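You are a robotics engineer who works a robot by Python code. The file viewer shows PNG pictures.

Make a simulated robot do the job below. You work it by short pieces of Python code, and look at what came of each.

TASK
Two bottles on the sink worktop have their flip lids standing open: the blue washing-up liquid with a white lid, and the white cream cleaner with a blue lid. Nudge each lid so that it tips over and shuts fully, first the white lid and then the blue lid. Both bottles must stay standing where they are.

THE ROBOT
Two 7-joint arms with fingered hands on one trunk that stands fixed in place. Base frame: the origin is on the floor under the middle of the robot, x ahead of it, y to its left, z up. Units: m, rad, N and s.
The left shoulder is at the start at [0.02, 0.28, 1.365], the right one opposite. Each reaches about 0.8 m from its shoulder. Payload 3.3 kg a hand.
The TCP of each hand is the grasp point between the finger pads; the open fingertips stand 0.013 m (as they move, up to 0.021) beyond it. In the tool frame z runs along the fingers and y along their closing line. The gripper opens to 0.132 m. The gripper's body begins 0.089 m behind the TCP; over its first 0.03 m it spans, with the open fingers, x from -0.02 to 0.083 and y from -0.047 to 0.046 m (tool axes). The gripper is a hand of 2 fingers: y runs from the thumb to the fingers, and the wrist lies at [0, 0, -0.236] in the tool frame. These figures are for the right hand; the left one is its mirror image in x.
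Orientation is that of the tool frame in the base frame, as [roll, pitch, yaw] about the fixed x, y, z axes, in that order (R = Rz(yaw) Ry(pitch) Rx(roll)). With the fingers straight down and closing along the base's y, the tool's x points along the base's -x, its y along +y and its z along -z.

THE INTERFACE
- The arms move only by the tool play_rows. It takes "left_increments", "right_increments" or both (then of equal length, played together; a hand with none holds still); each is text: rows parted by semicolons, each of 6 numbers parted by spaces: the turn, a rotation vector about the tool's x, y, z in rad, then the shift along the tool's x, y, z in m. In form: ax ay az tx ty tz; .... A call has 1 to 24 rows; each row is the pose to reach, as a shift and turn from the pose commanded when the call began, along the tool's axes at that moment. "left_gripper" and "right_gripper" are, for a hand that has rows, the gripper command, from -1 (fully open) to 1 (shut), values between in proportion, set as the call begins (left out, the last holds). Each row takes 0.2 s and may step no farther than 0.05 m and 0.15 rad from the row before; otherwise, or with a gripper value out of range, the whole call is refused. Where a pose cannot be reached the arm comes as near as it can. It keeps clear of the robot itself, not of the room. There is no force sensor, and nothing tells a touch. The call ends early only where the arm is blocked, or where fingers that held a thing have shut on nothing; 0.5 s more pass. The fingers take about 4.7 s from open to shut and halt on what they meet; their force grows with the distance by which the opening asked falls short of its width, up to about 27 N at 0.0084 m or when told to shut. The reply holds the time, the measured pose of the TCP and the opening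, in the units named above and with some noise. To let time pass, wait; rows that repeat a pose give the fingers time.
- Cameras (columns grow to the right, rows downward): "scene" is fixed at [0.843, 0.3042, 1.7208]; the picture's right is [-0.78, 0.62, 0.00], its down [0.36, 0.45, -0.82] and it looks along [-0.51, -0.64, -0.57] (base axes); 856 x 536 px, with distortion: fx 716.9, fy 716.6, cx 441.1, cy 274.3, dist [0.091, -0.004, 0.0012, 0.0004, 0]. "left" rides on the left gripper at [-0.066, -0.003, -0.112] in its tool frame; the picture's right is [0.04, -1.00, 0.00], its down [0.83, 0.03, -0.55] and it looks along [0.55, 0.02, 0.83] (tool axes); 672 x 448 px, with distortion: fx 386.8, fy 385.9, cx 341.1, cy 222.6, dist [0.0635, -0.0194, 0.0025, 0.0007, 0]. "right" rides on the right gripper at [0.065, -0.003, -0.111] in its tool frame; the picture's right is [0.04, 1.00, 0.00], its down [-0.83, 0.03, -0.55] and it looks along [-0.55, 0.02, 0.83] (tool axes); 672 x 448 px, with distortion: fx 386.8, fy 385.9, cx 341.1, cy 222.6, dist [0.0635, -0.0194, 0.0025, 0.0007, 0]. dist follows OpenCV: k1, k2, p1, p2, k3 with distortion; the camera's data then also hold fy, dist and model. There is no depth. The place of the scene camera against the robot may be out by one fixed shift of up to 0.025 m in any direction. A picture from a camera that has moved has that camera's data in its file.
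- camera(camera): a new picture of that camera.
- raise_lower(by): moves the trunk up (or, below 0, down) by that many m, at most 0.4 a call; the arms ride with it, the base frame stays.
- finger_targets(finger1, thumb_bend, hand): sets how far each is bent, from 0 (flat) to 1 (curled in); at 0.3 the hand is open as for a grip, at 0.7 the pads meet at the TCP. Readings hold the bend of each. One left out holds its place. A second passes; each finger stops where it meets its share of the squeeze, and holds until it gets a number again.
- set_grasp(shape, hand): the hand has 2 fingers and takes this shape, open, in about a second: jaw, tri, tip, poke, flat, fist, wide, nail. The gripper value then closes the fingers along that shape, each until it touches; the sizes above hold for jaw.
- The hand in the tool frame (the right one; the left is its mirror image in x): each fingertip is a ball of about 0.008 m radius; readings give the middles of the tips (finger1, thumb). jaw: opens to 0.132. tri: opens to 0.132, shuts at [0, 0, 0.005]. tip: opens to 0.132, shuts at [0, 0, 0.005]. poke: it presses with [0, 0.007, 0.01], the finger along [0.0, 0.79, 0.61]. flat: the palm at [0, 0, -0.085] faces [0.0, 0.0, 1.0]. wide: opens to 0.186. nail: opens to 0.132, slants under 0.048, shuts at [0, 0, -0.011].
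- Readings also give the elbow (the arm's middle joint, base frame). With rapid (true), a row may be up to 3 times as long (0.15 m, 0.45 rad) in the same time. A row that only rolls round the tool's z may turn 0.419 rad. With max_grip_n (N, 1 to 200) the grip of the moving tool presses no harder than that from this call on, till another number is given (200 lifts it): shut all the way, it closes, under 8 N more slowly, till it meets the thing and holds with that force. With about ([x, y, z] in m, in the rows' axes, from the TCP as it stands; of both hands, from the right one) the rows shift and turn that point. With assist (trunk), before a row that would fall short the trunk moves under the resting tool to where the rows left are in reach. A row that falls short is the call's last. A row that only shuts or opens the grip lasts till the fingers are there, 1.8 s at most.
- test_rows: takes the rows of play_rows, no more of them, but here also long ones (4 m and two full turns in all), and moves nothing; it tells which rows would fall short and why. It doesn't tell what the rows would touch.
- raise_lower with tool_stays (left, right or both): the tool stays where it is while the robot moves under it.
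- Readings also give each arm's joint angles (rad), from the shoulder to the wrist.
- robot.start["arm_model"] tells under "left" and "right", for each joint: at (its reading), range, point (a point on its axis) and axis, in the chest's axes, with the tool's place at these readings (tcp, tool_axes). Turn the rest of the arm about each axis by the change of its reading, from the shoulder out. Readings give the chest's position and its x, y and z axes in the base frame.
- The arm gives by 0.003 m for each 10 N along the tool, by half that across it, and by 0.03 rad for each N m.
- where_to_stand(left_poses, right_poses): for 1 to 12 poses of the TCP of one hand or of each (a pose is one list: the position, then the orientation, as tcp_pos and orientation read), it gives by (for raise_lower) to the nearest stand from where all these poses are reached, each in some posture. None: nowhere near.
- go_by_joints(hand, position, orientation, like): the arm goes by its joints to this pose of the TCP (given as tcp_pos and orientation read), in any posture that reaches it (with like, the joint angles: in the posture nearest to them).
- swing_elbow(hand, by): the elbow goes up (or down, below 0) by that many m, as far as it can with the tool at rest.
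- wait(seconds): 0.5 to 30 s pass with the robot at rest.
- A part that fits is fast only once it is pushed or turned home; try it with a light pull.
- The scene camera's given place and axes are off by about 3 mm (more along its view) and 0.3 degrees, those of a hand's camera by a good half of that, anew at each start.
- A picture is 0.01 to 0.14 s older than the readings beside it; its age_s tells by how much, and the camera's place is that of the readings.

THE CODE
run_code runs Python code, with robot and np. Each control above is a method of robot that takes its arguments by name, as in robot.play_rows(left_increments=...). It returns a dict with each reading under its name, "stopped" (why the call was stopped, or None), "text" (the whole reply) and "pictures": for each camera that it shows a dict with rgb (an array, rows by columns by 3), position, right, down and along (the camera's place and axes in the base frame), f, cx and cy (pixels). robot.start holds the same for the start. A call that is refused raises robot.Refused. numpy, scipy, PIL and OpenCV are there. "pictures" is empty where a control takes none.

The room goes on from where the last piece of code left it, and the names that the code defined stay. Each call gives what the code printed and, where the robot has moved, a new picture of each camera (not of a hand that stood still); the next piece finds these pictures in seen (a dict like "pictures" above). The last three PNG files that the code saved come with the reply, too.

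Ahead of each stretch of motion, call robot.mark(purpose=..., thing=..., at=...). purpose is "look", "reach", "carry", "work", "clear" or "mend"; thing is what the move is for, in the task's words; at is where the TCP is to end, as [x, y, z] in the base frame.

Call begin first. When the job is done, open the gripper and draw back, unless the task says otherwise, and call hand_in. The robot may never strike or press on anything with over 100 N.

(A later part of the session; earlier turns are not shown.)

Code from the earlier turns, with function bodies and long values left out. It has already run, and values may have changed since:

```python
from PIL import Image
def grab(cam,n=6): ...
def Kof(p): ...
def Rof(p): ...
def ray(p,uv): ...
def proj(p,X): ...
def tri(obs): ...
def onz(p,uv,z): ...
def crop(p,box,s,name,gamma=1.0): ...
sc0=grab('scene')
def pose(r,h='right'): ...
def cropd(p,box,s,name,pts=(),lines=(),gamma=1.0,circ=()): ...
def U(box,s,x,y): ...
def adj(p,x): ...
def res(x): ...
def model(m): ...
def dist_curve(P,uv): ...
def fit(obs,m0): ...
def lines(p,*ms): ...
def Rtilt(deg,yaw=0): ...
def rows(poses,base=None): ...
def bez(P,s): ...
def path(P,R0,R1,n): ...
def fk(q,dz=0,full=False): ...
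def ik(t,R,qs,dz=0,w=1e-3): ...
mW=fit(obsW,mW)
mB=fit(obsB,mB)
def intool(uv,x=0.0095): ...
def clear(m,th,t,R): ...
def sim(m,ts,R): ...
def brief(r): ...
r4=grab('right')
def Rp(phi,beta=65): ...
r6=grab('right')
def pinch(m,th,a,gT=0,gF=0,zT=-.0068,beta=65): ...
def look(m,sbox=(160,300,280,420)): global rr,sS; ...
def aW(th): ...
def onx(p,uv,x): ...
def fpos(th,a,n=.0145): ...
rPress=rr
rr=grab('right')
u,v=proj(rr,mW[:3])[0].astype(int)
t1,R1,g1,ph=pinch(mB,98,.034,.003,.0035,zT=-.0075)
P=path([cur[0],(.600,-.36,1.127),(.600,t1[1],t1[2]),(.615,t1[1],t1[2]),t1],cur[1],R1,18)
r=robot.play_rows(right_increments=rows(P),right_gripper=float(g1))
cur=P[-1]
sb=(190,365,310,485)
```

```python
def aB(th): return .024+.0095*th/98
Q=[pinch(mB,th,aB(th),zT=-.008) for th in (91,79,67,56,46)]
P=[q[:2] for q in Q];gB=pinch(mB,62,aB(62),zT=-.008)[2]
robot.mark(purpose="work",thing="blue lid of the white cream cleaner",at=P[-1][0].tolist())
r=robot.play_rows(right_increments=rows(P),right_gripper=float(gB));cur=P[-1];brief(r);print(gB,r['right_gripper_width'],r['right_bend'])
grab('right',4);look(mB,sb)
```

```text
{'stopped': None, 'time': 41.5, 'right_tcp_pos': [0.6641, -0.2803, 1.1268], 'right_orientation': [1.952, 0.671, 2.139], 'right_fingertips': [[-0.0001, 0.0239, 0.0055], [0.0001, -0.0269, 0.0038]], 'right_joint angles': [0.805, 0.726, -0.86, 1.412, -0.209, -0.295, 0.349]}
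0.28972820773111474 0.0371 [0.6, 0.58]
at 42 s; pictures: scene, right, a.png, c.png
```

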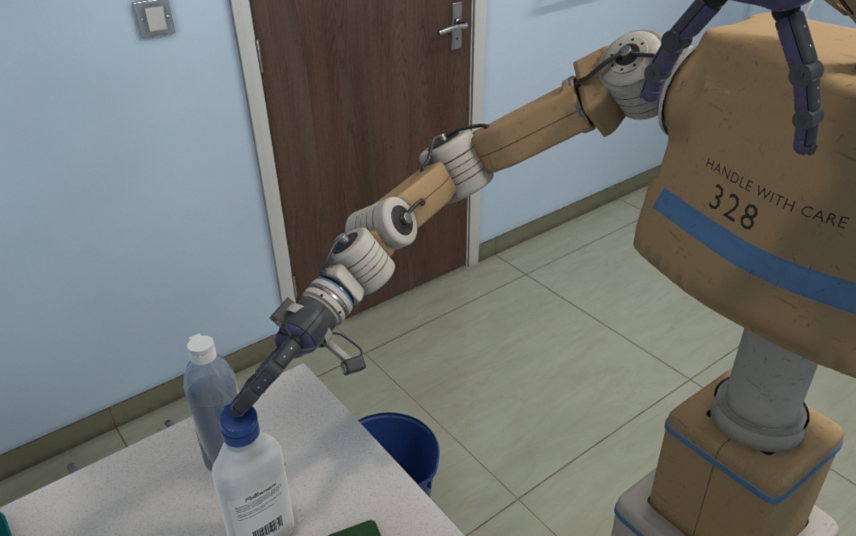

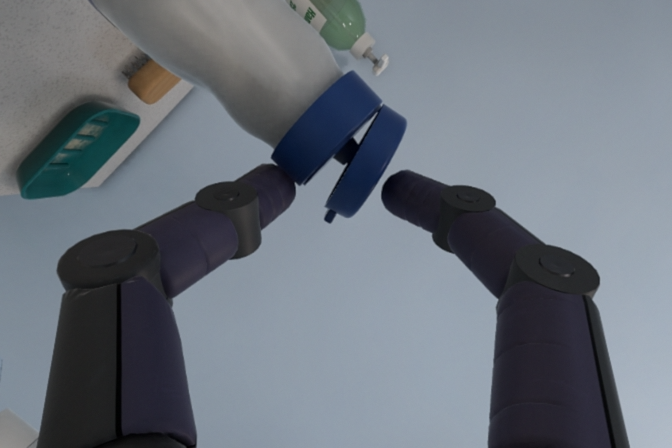

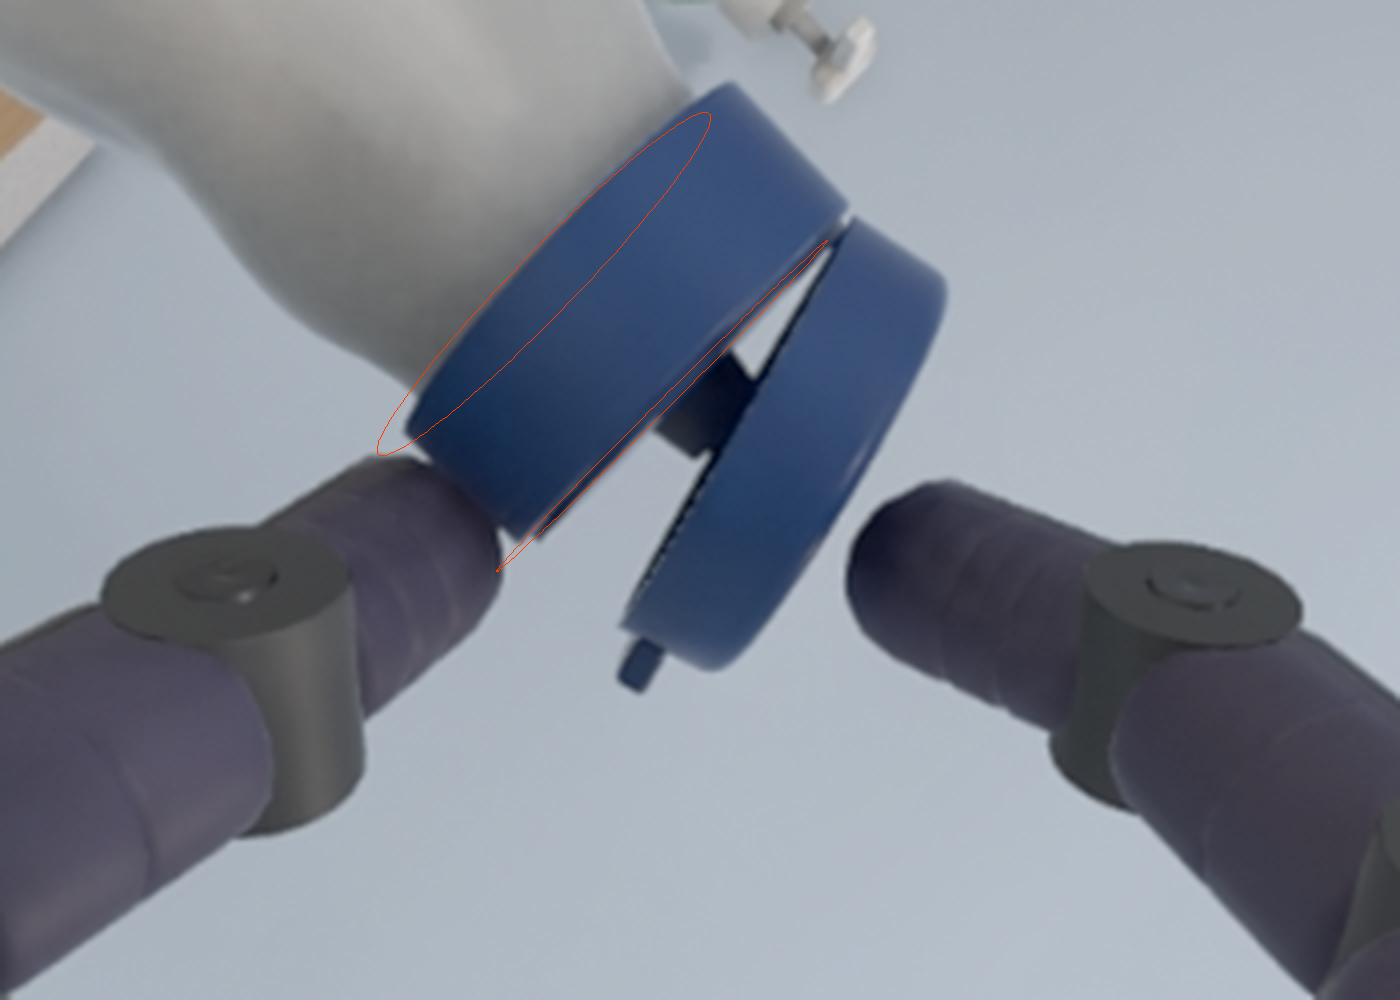

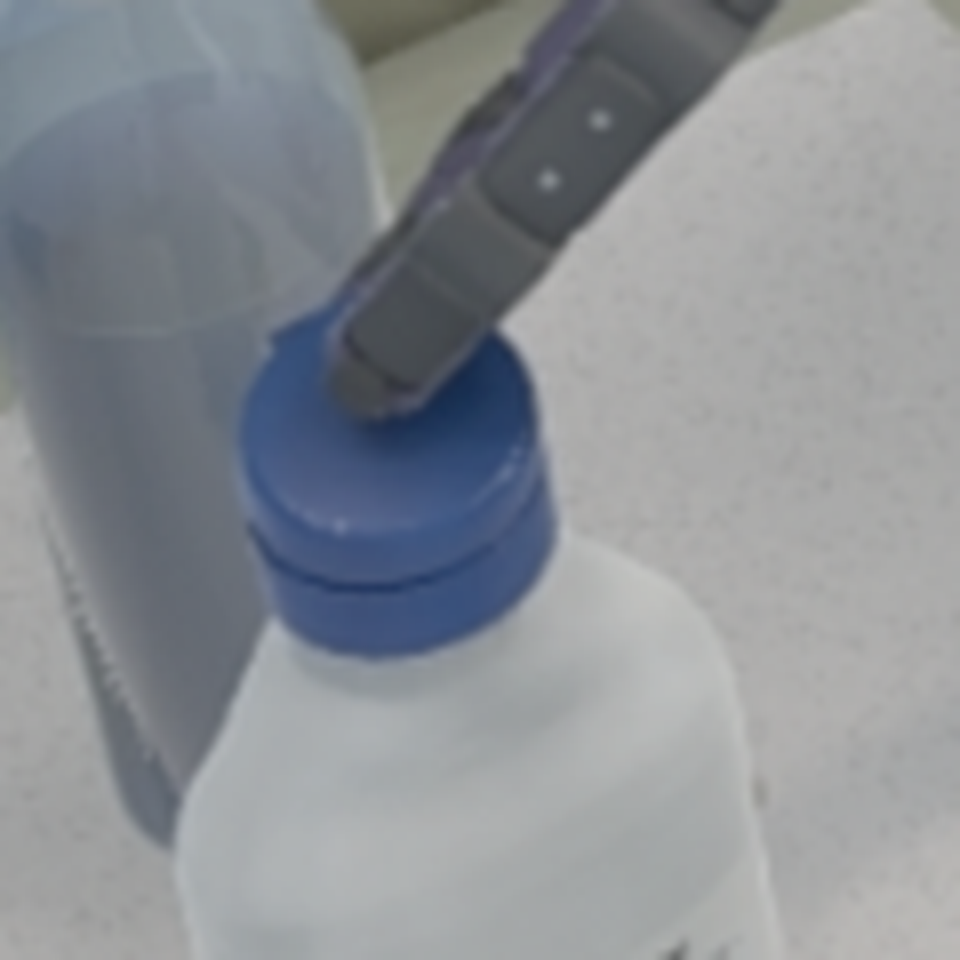

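```python
for n,q in dict(hinge=(848,208),front=(517,542),lidend=(622,627),lidh=(855,217),lidtop=(950,272)).items():print(n,onx(rr,U((170,50),4,*q),.670))
P=[(cur[0]+[0,y,z],cur[1]) for y,z in[(-.002,-.001),(-.005,-.0035),(-.0075,-.0062),(-.009,-.0085)]]
robot.mark(purpose="work",thing="blue lid of the white cream cleaner",at=(cur[0]+[0,-.014,-.018]).tolist())
r=robot.play_rows(right_increments=rows(P));cur=P[-1];brief(r);print(cur[0],r['right_gripper_width'],r['right_bend'])
grab('right',3);look(mB,sb)
```

```text
hinge [ 0.67   -0.2465  1.1123]
front [ 0.67   -0.286   1.1124]
lidend [ 0.67   -0.2847  1.124 ]
lidh [ 0.67   -0.2465  1.1132]
lidtop [ 0.67   -0.2439  1.122 ]
{'stopped': None, 'time': 42.7, 'right_tcp_pos': [0.6654, -0.2873, 1.119], 'right_orientation': [1.951, 0.673, 2.141], 'right_fingertips': [[-0.0001, 0.0305, 0.0056], [-0.0003, -0.0319, 0.0056]], 'right_joint angles': [0.794, 0.728, -0.86, 1.381, -0.197, -0.258, 0.337]}
[ 0.6648 -0.2882  1.1187] 0.047 [0.56, 0.56]
at 43 s; pictures: scene, right, a.png, c.png
```

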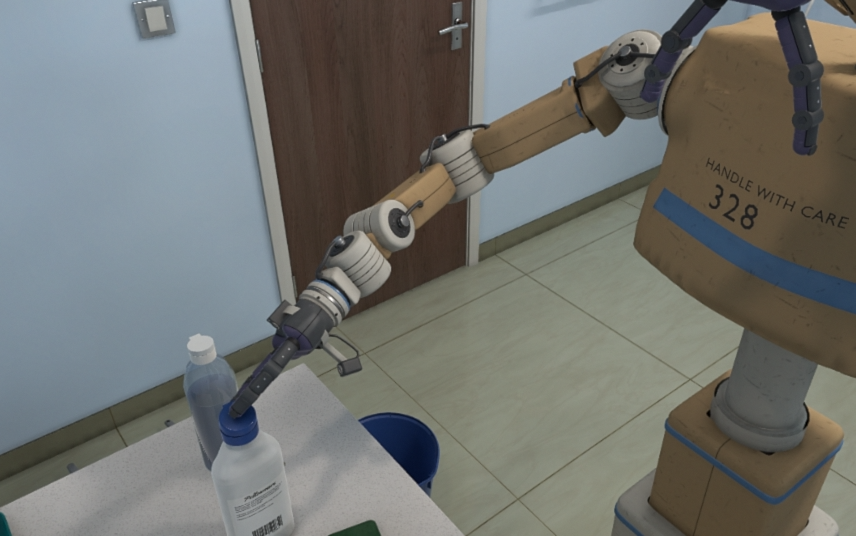

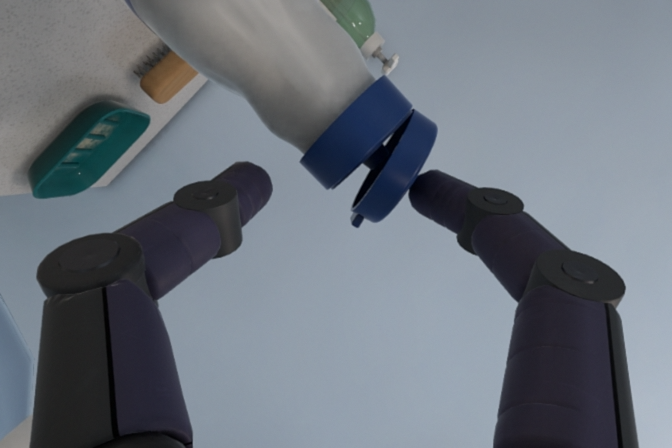

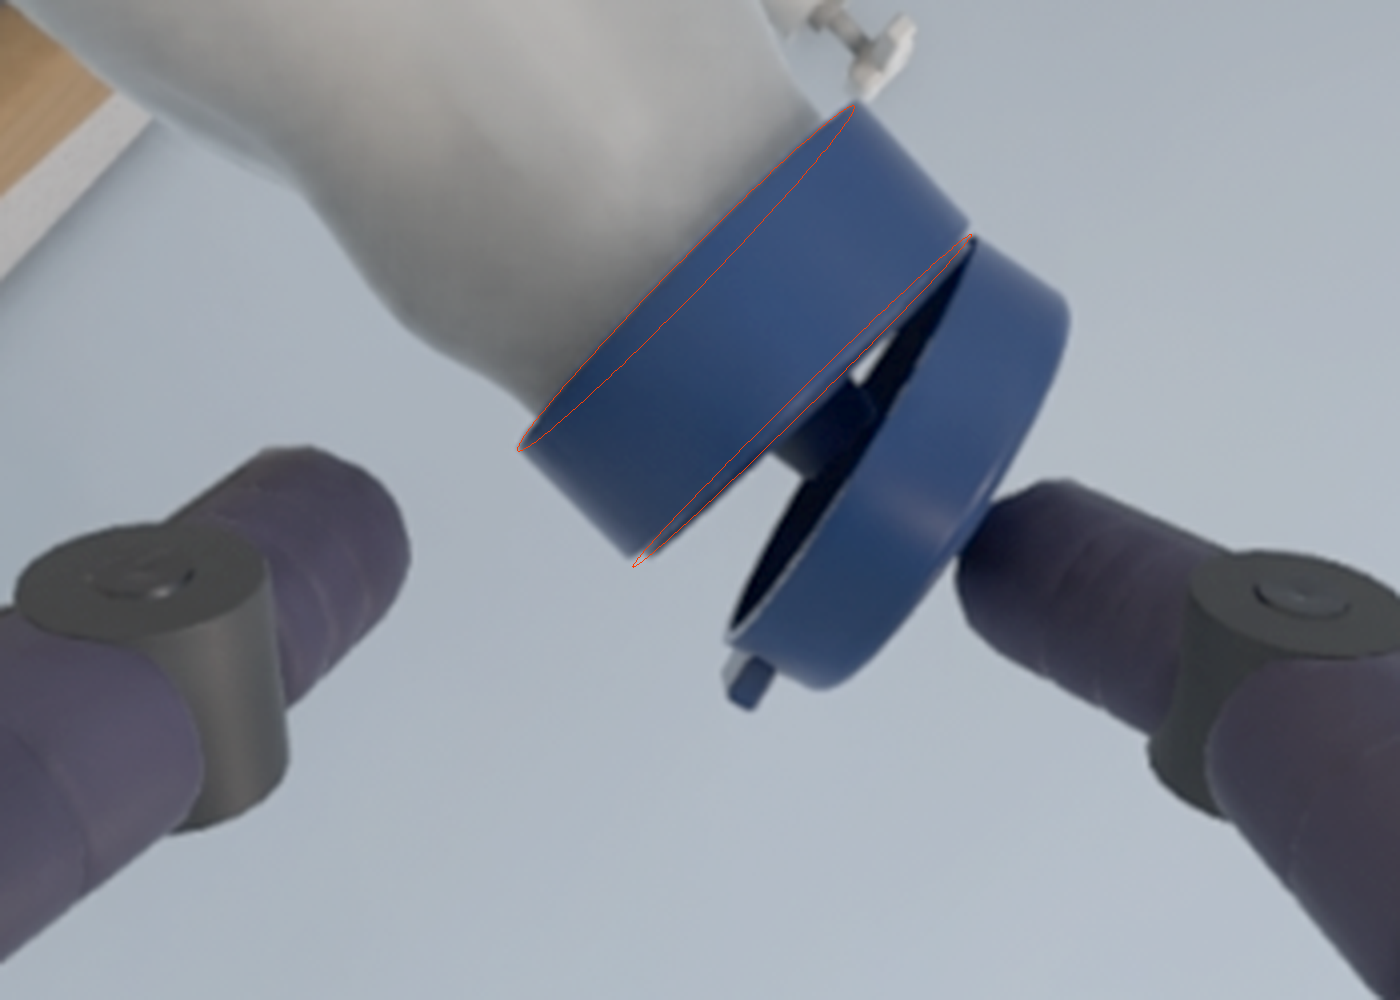

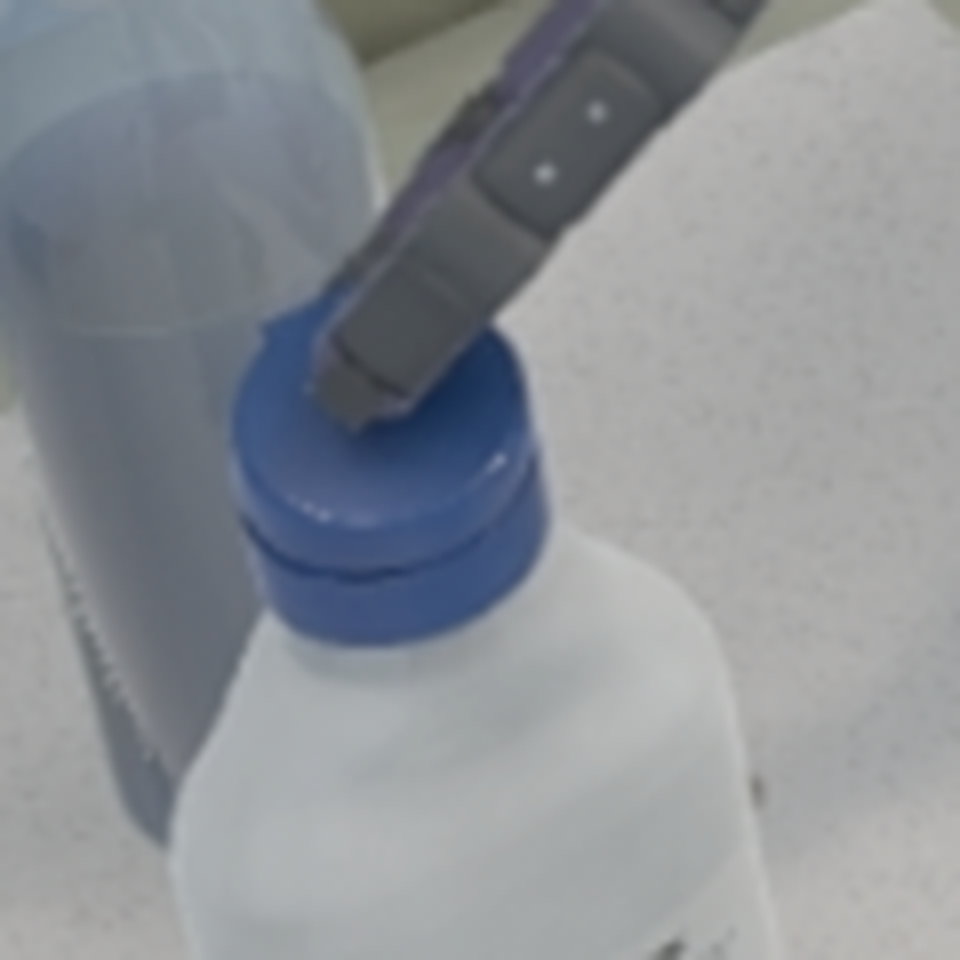

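```python
P=[(cur[0]+[0,y,z],cur[1]) for y,z in[(-.0015,-.0012),(-.003,-.003),(-.0043,-.005),(-.005,-.007),(-.005,-.0086)]]
robot.mark(purpose="work",thing="blue lid of the white cream cleaner",at=P[-1][0].tolist())
r=robot.play_rows(right_increments=rows(P));cur=P[-1];brief(r);print(cur[0],r['right_gripper_width'],r['right_bend'])
grab('right',3);look(mB,sb)
```

```text
{'stopped': None, 'time': 43.9, 'right_tcp_pos': [0.6656, -0.2931, 1.1102], 'right_orientation': [1.95, 0.672, 2.138], 'right_fingertips': [[0.0002, 0.0325, 0.0051], [-0.0003, -0.0319, 0.0056]], 'right_joint angles': [0.784, 0.728, -0.862, 1.356, -0.185, -0.23, 0.326]}
[ 0.6648 -0.2932  1.1101] 0.0469 [0.56, 0.56]
at 44 s; pictures: scene, right, a.png, c.png
```

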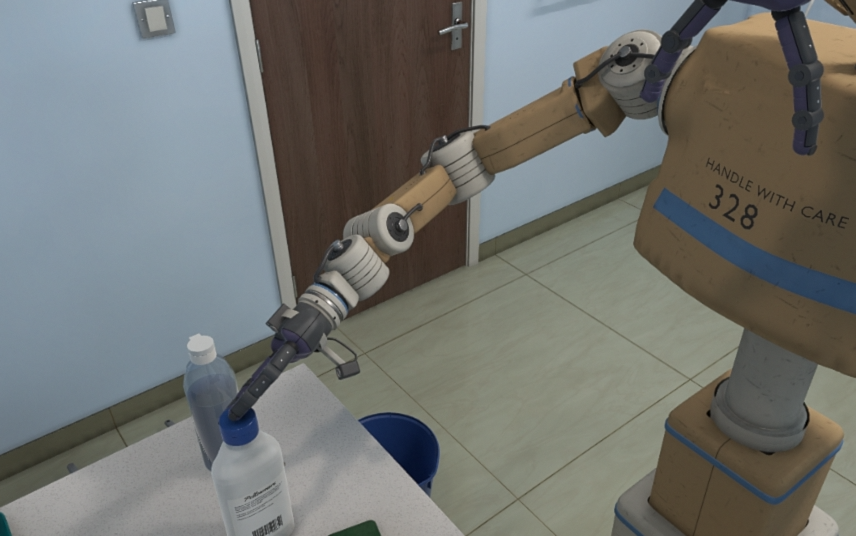

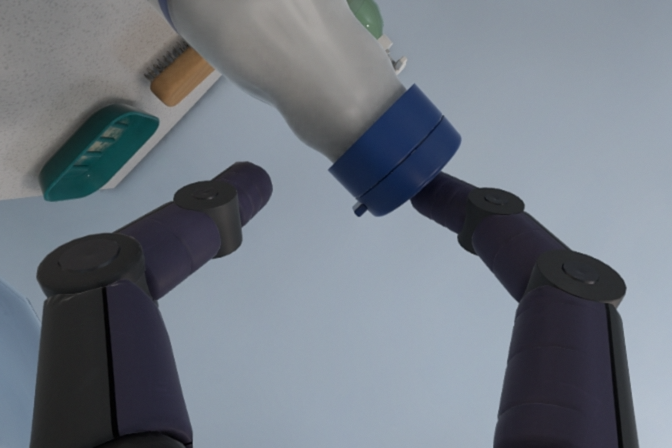

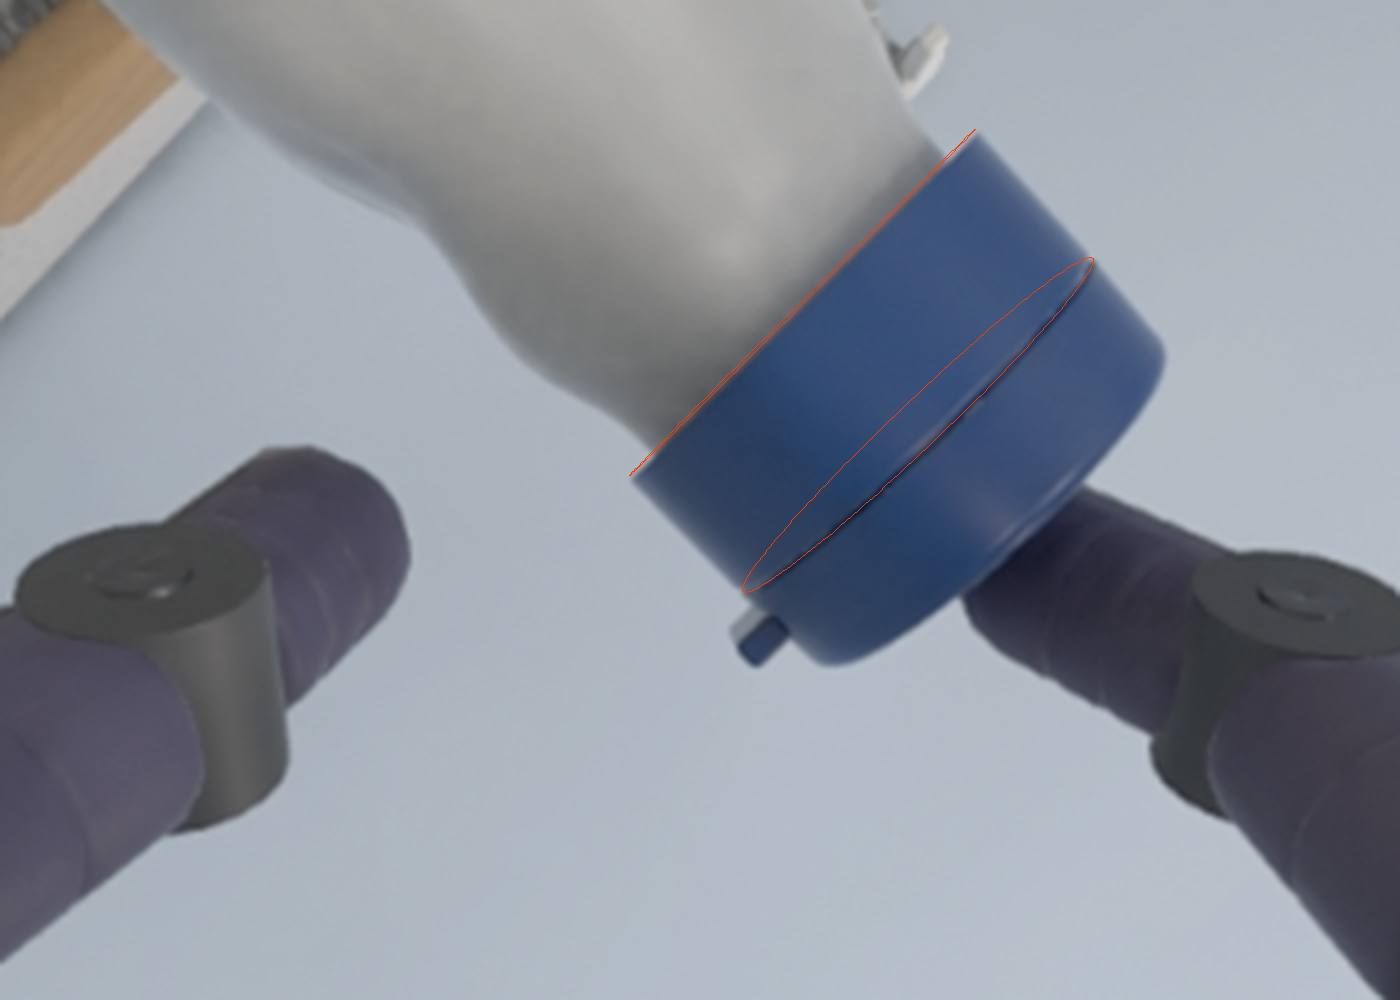

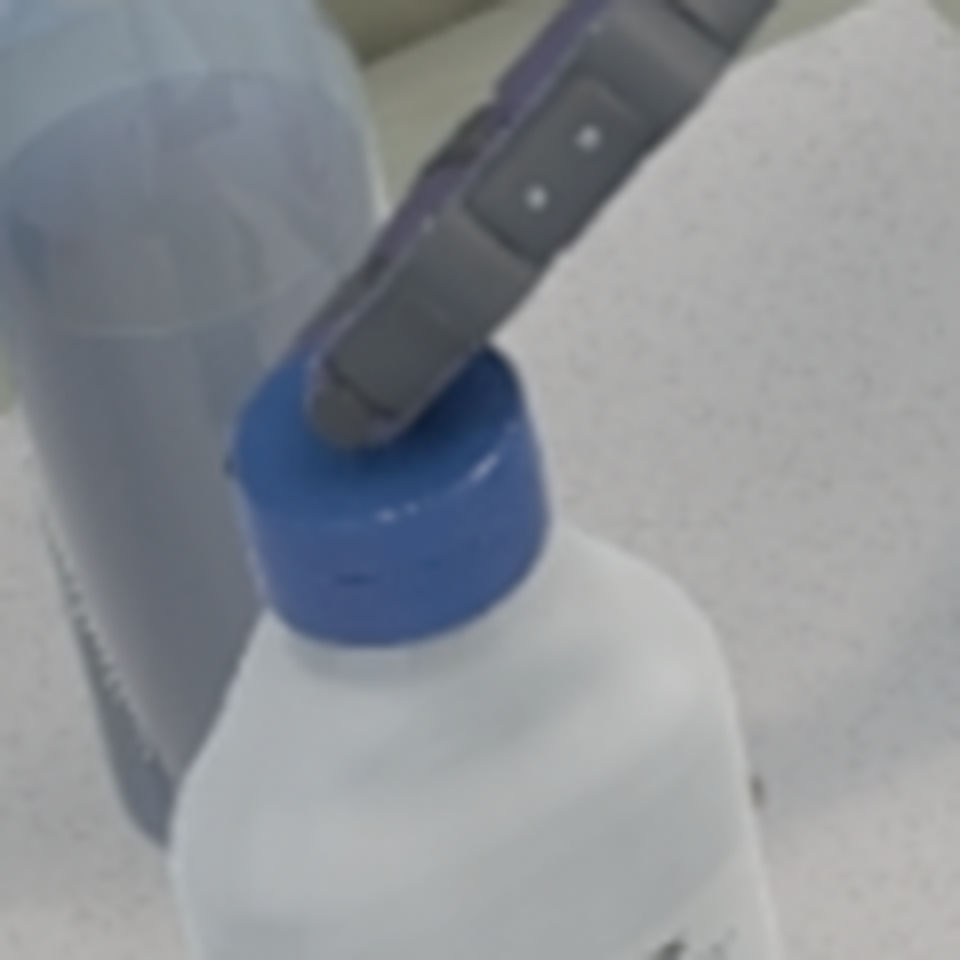

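```python
crop(rr,(320,75,470,225),8,'b.png',.6)
P=path([cur[0],cur[0]+[0,0,.016],np.array([.628,-.290,1.125])],cur[1],cur[1],7)
robot.mark(purpose="clear",thing="blue lid of the white cream cleaner",at=[.52,-.34,1.17])
r=robot.play_rows(right_increments=rows(P));cur=P[-1];brief(r)
rr=grab('right');u,v=proj(rr,mB[:3])[0].astype(int);crop(rr,(u-65,v-60,u+65,v+60),9,'a.png',.6)
```

```text
{'stopped': None, 'time': 45.5, 'right_tcp_pos': [0.6287, -0.2888, 1.125], 'right_orientation': [1.95, 0.672, 2.138], 'right_fingertips': [[0.0002, 0.0325, 0.0051], [-0.0003, -0.0319, 0.0056]], 'right_joint angles': [0.7, 0.831, -0.831, 1.59, -0.173, -0.342, 0.375]}
at 46 s; pictures: scene, right, b.png, a.png
```

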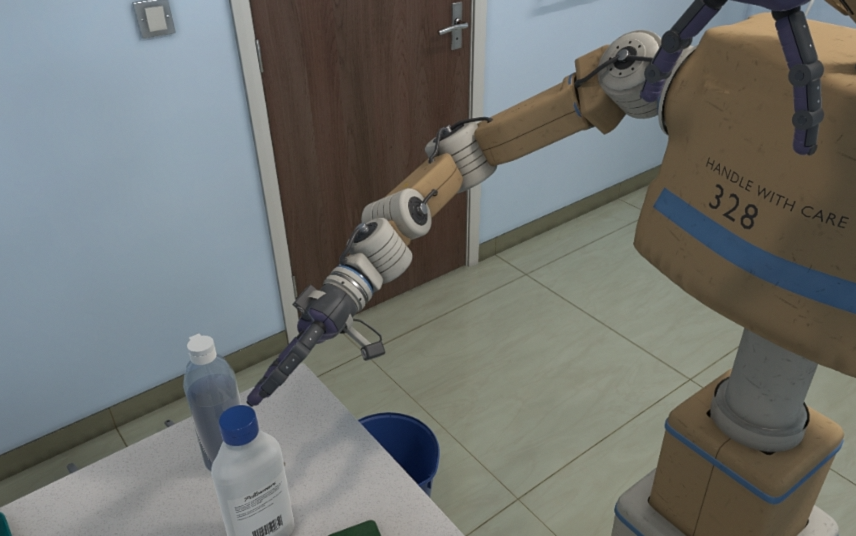

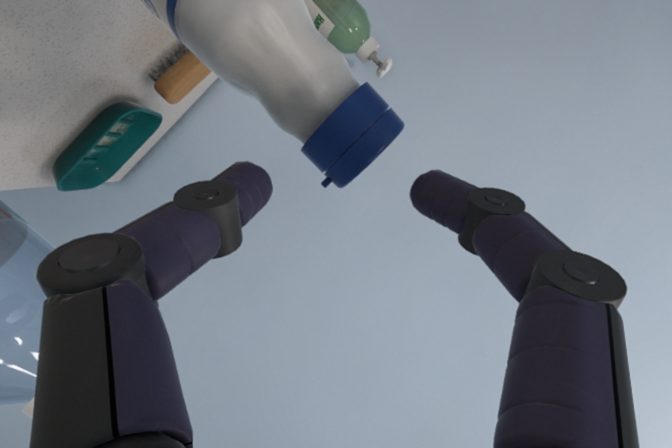

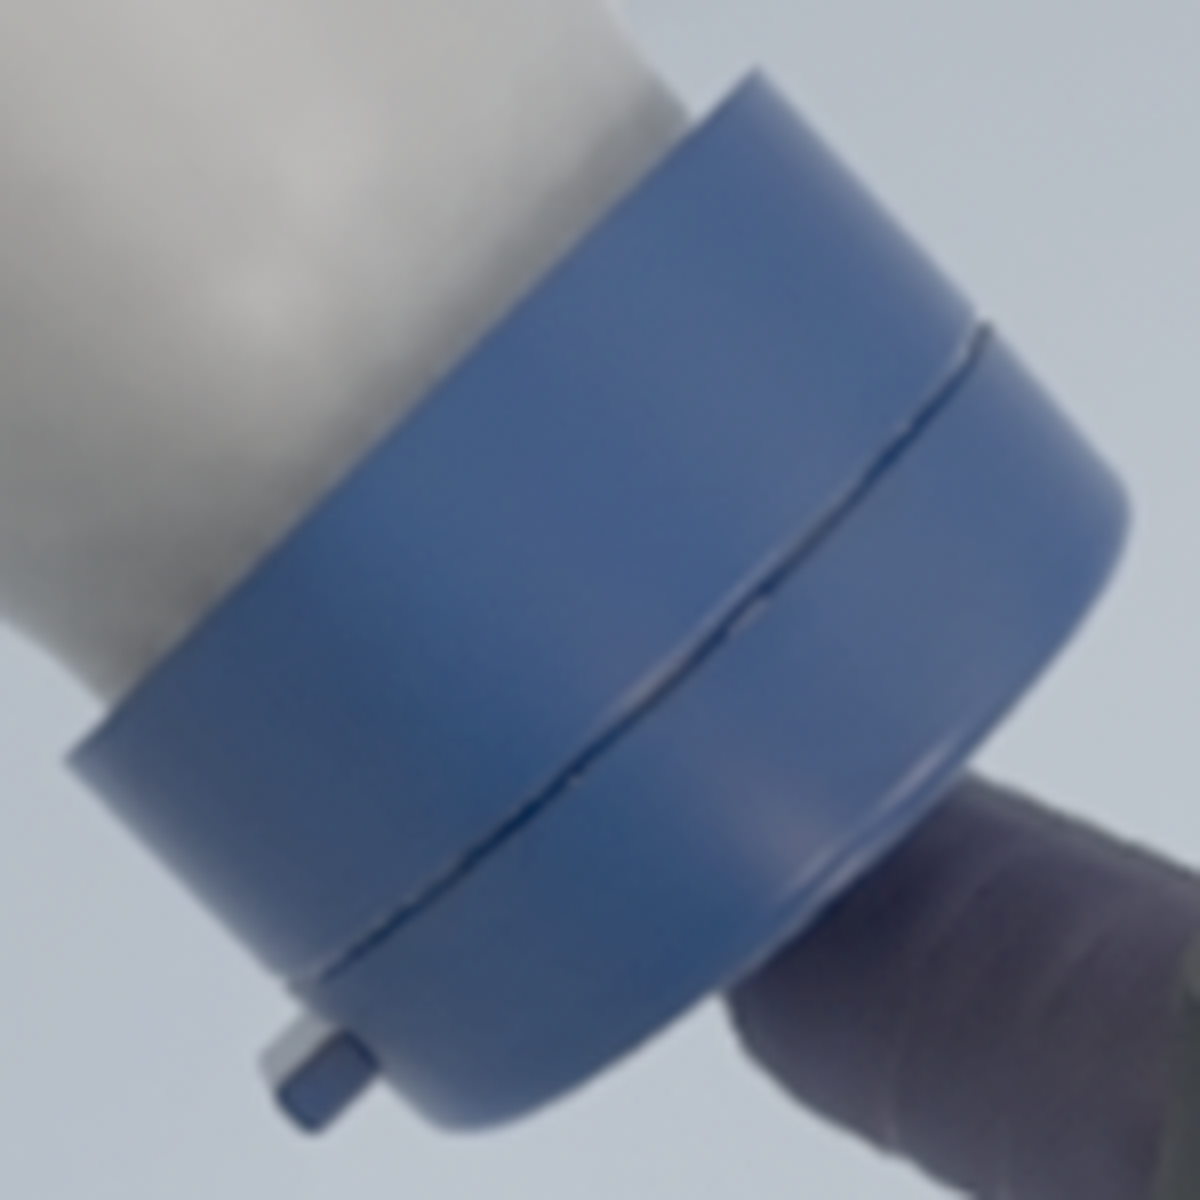

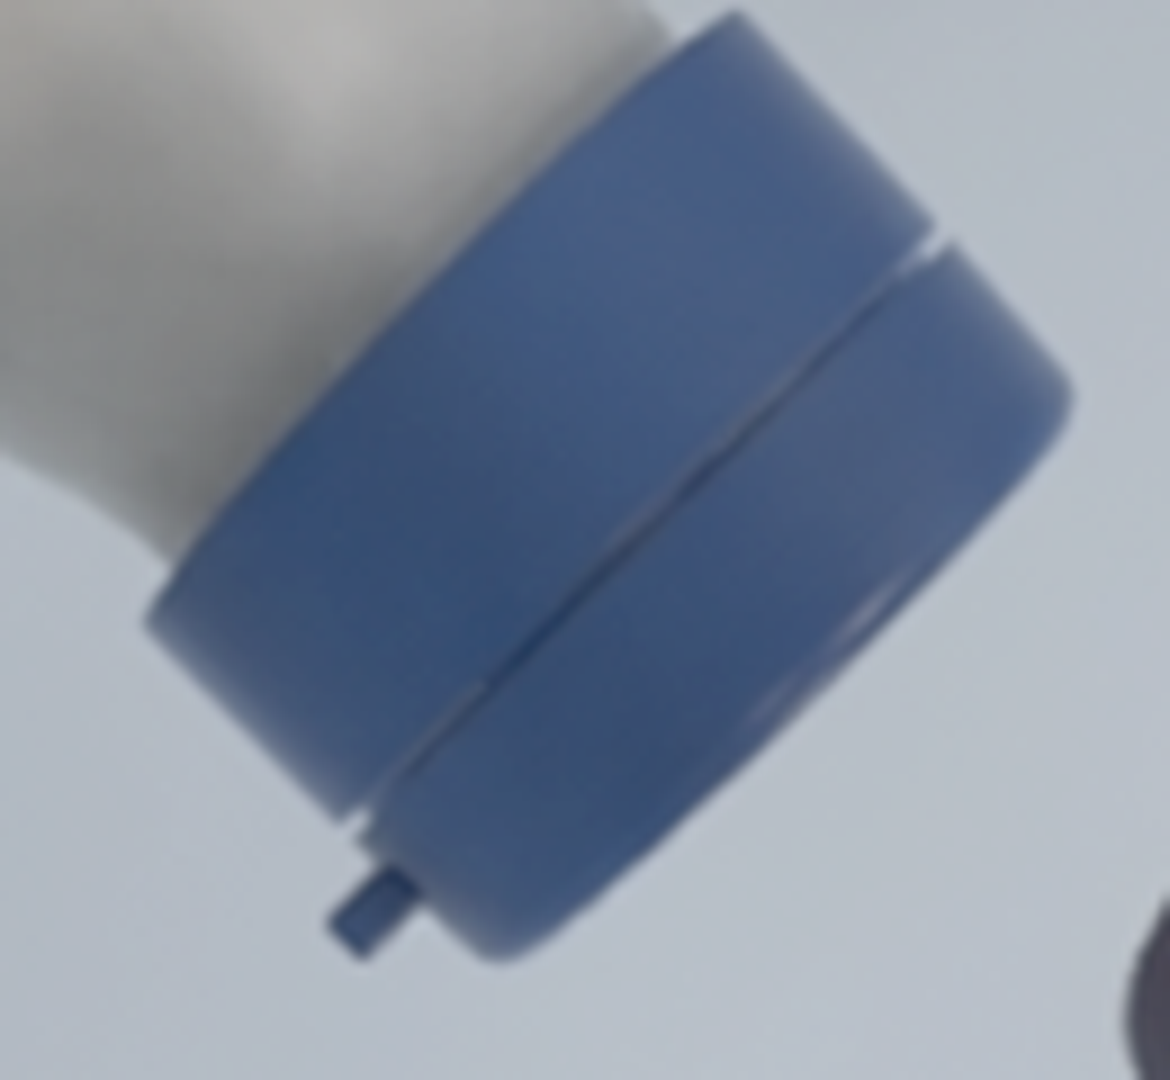

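```python
P=path([cur[0],(.57,-.295,1.14),np.array([.52,-.34,1.17])],cur[1],Rp(25),15)
tt=robot.test_rows(right_increments=rows(P))['text'];print(tt)
if tt.startswith('every'):
    robot.mark(purpose="clear",thing="both bottles",at=P[-1][0].tolist())
    r=robot.play_rows(right_increments=rows(P),right_gripper=-1);cur=P[-1];brief(r)
rr=grab('right');sE=grab('scene')
uv=proj(rr,np.array([mW[:3],mB[:3]])).astype(int);print(uv)
ims=[Image.fromarray(rr['rgb']).crop((u-40,v-40,u+40,v+40)).resize((640,640),Image.LANCZOS) for u,v in uv]
Image.fromarray(np.hstack([np.array(i) for i in ims])).save('a.png')
Image.fromarray(np.hstack([p['rgb'][320:536,160:320] for p in(sc0,sE)])).resize((1280,864),Image.LANCZOS).save('b.png')
```

```text
every row is in reach
right fingertips at the last pose, as now bent (base frame): [[0.525, -0.31, 1.182], [0.525, -0.368, 1.155]]
{'stopped': None, 'time': 49.0, 'right_tcp_pos': [0.5191, -0.3388, 1.1701], 'right_orientation': [2.306, 0.963, 2.402], 'right_fingertips': [[0.0001, 0.0735, 0.0045], [-0.0001, -0.0743, 0.0056]], 'right_joint angles': [0.634, 1.265, -0.817, 2.155, -0.278, -0.654, 0.396]}
[[186 149]
 [397  65]]
at 49 s; pictures: scene, right, a.png, b.png
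```

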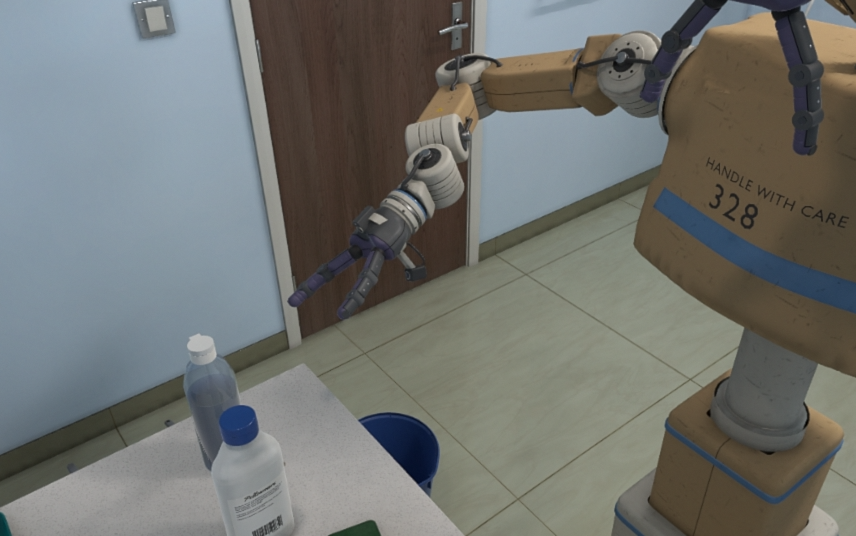

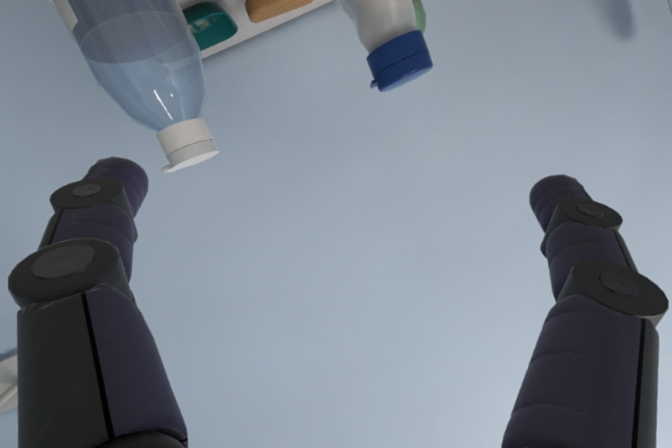

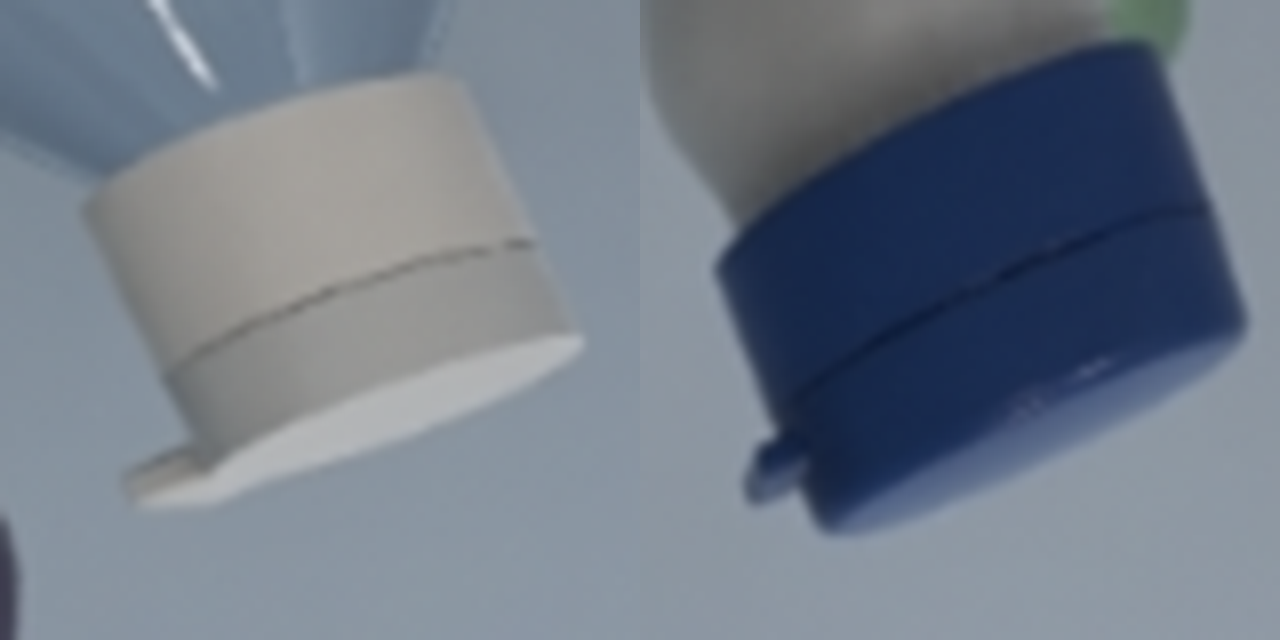

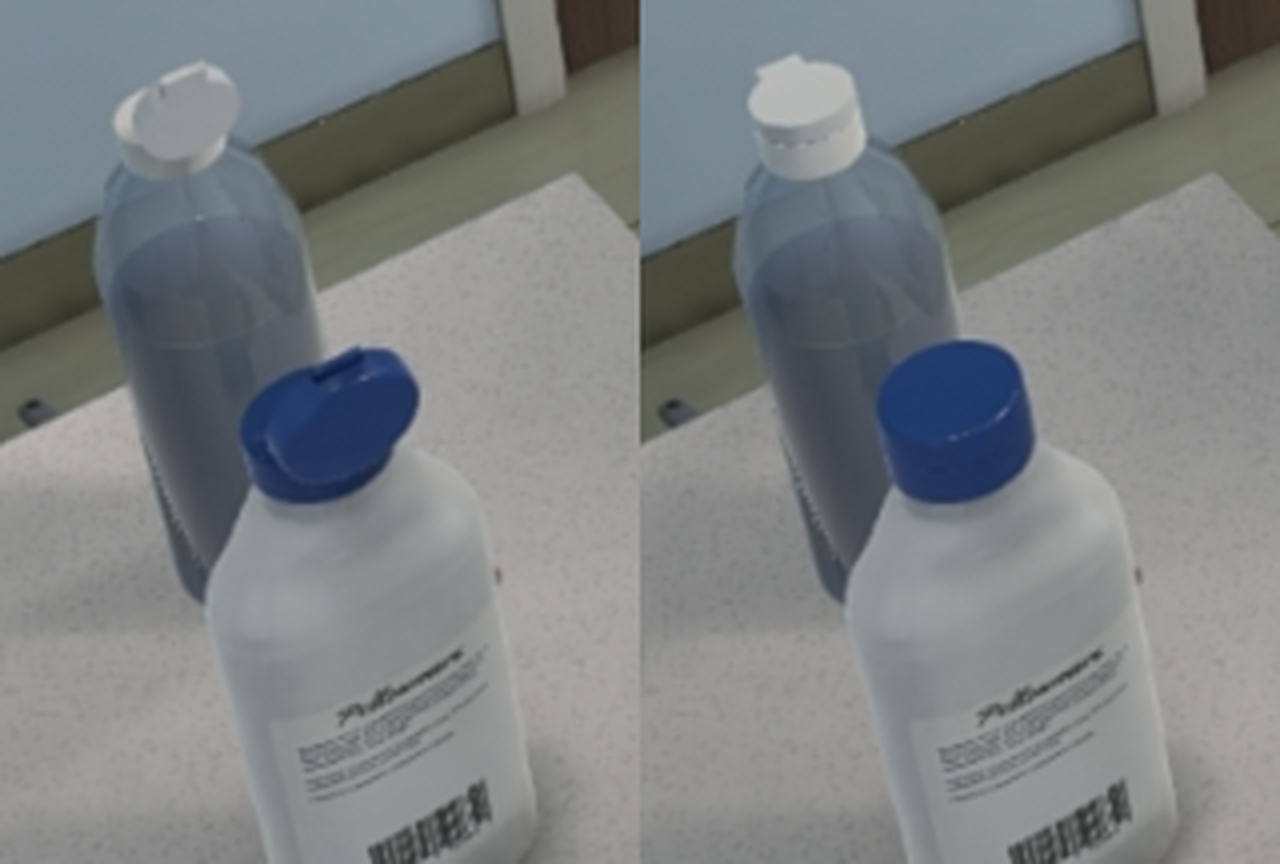

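Request:
hand_in()

```text
Handed in.
```

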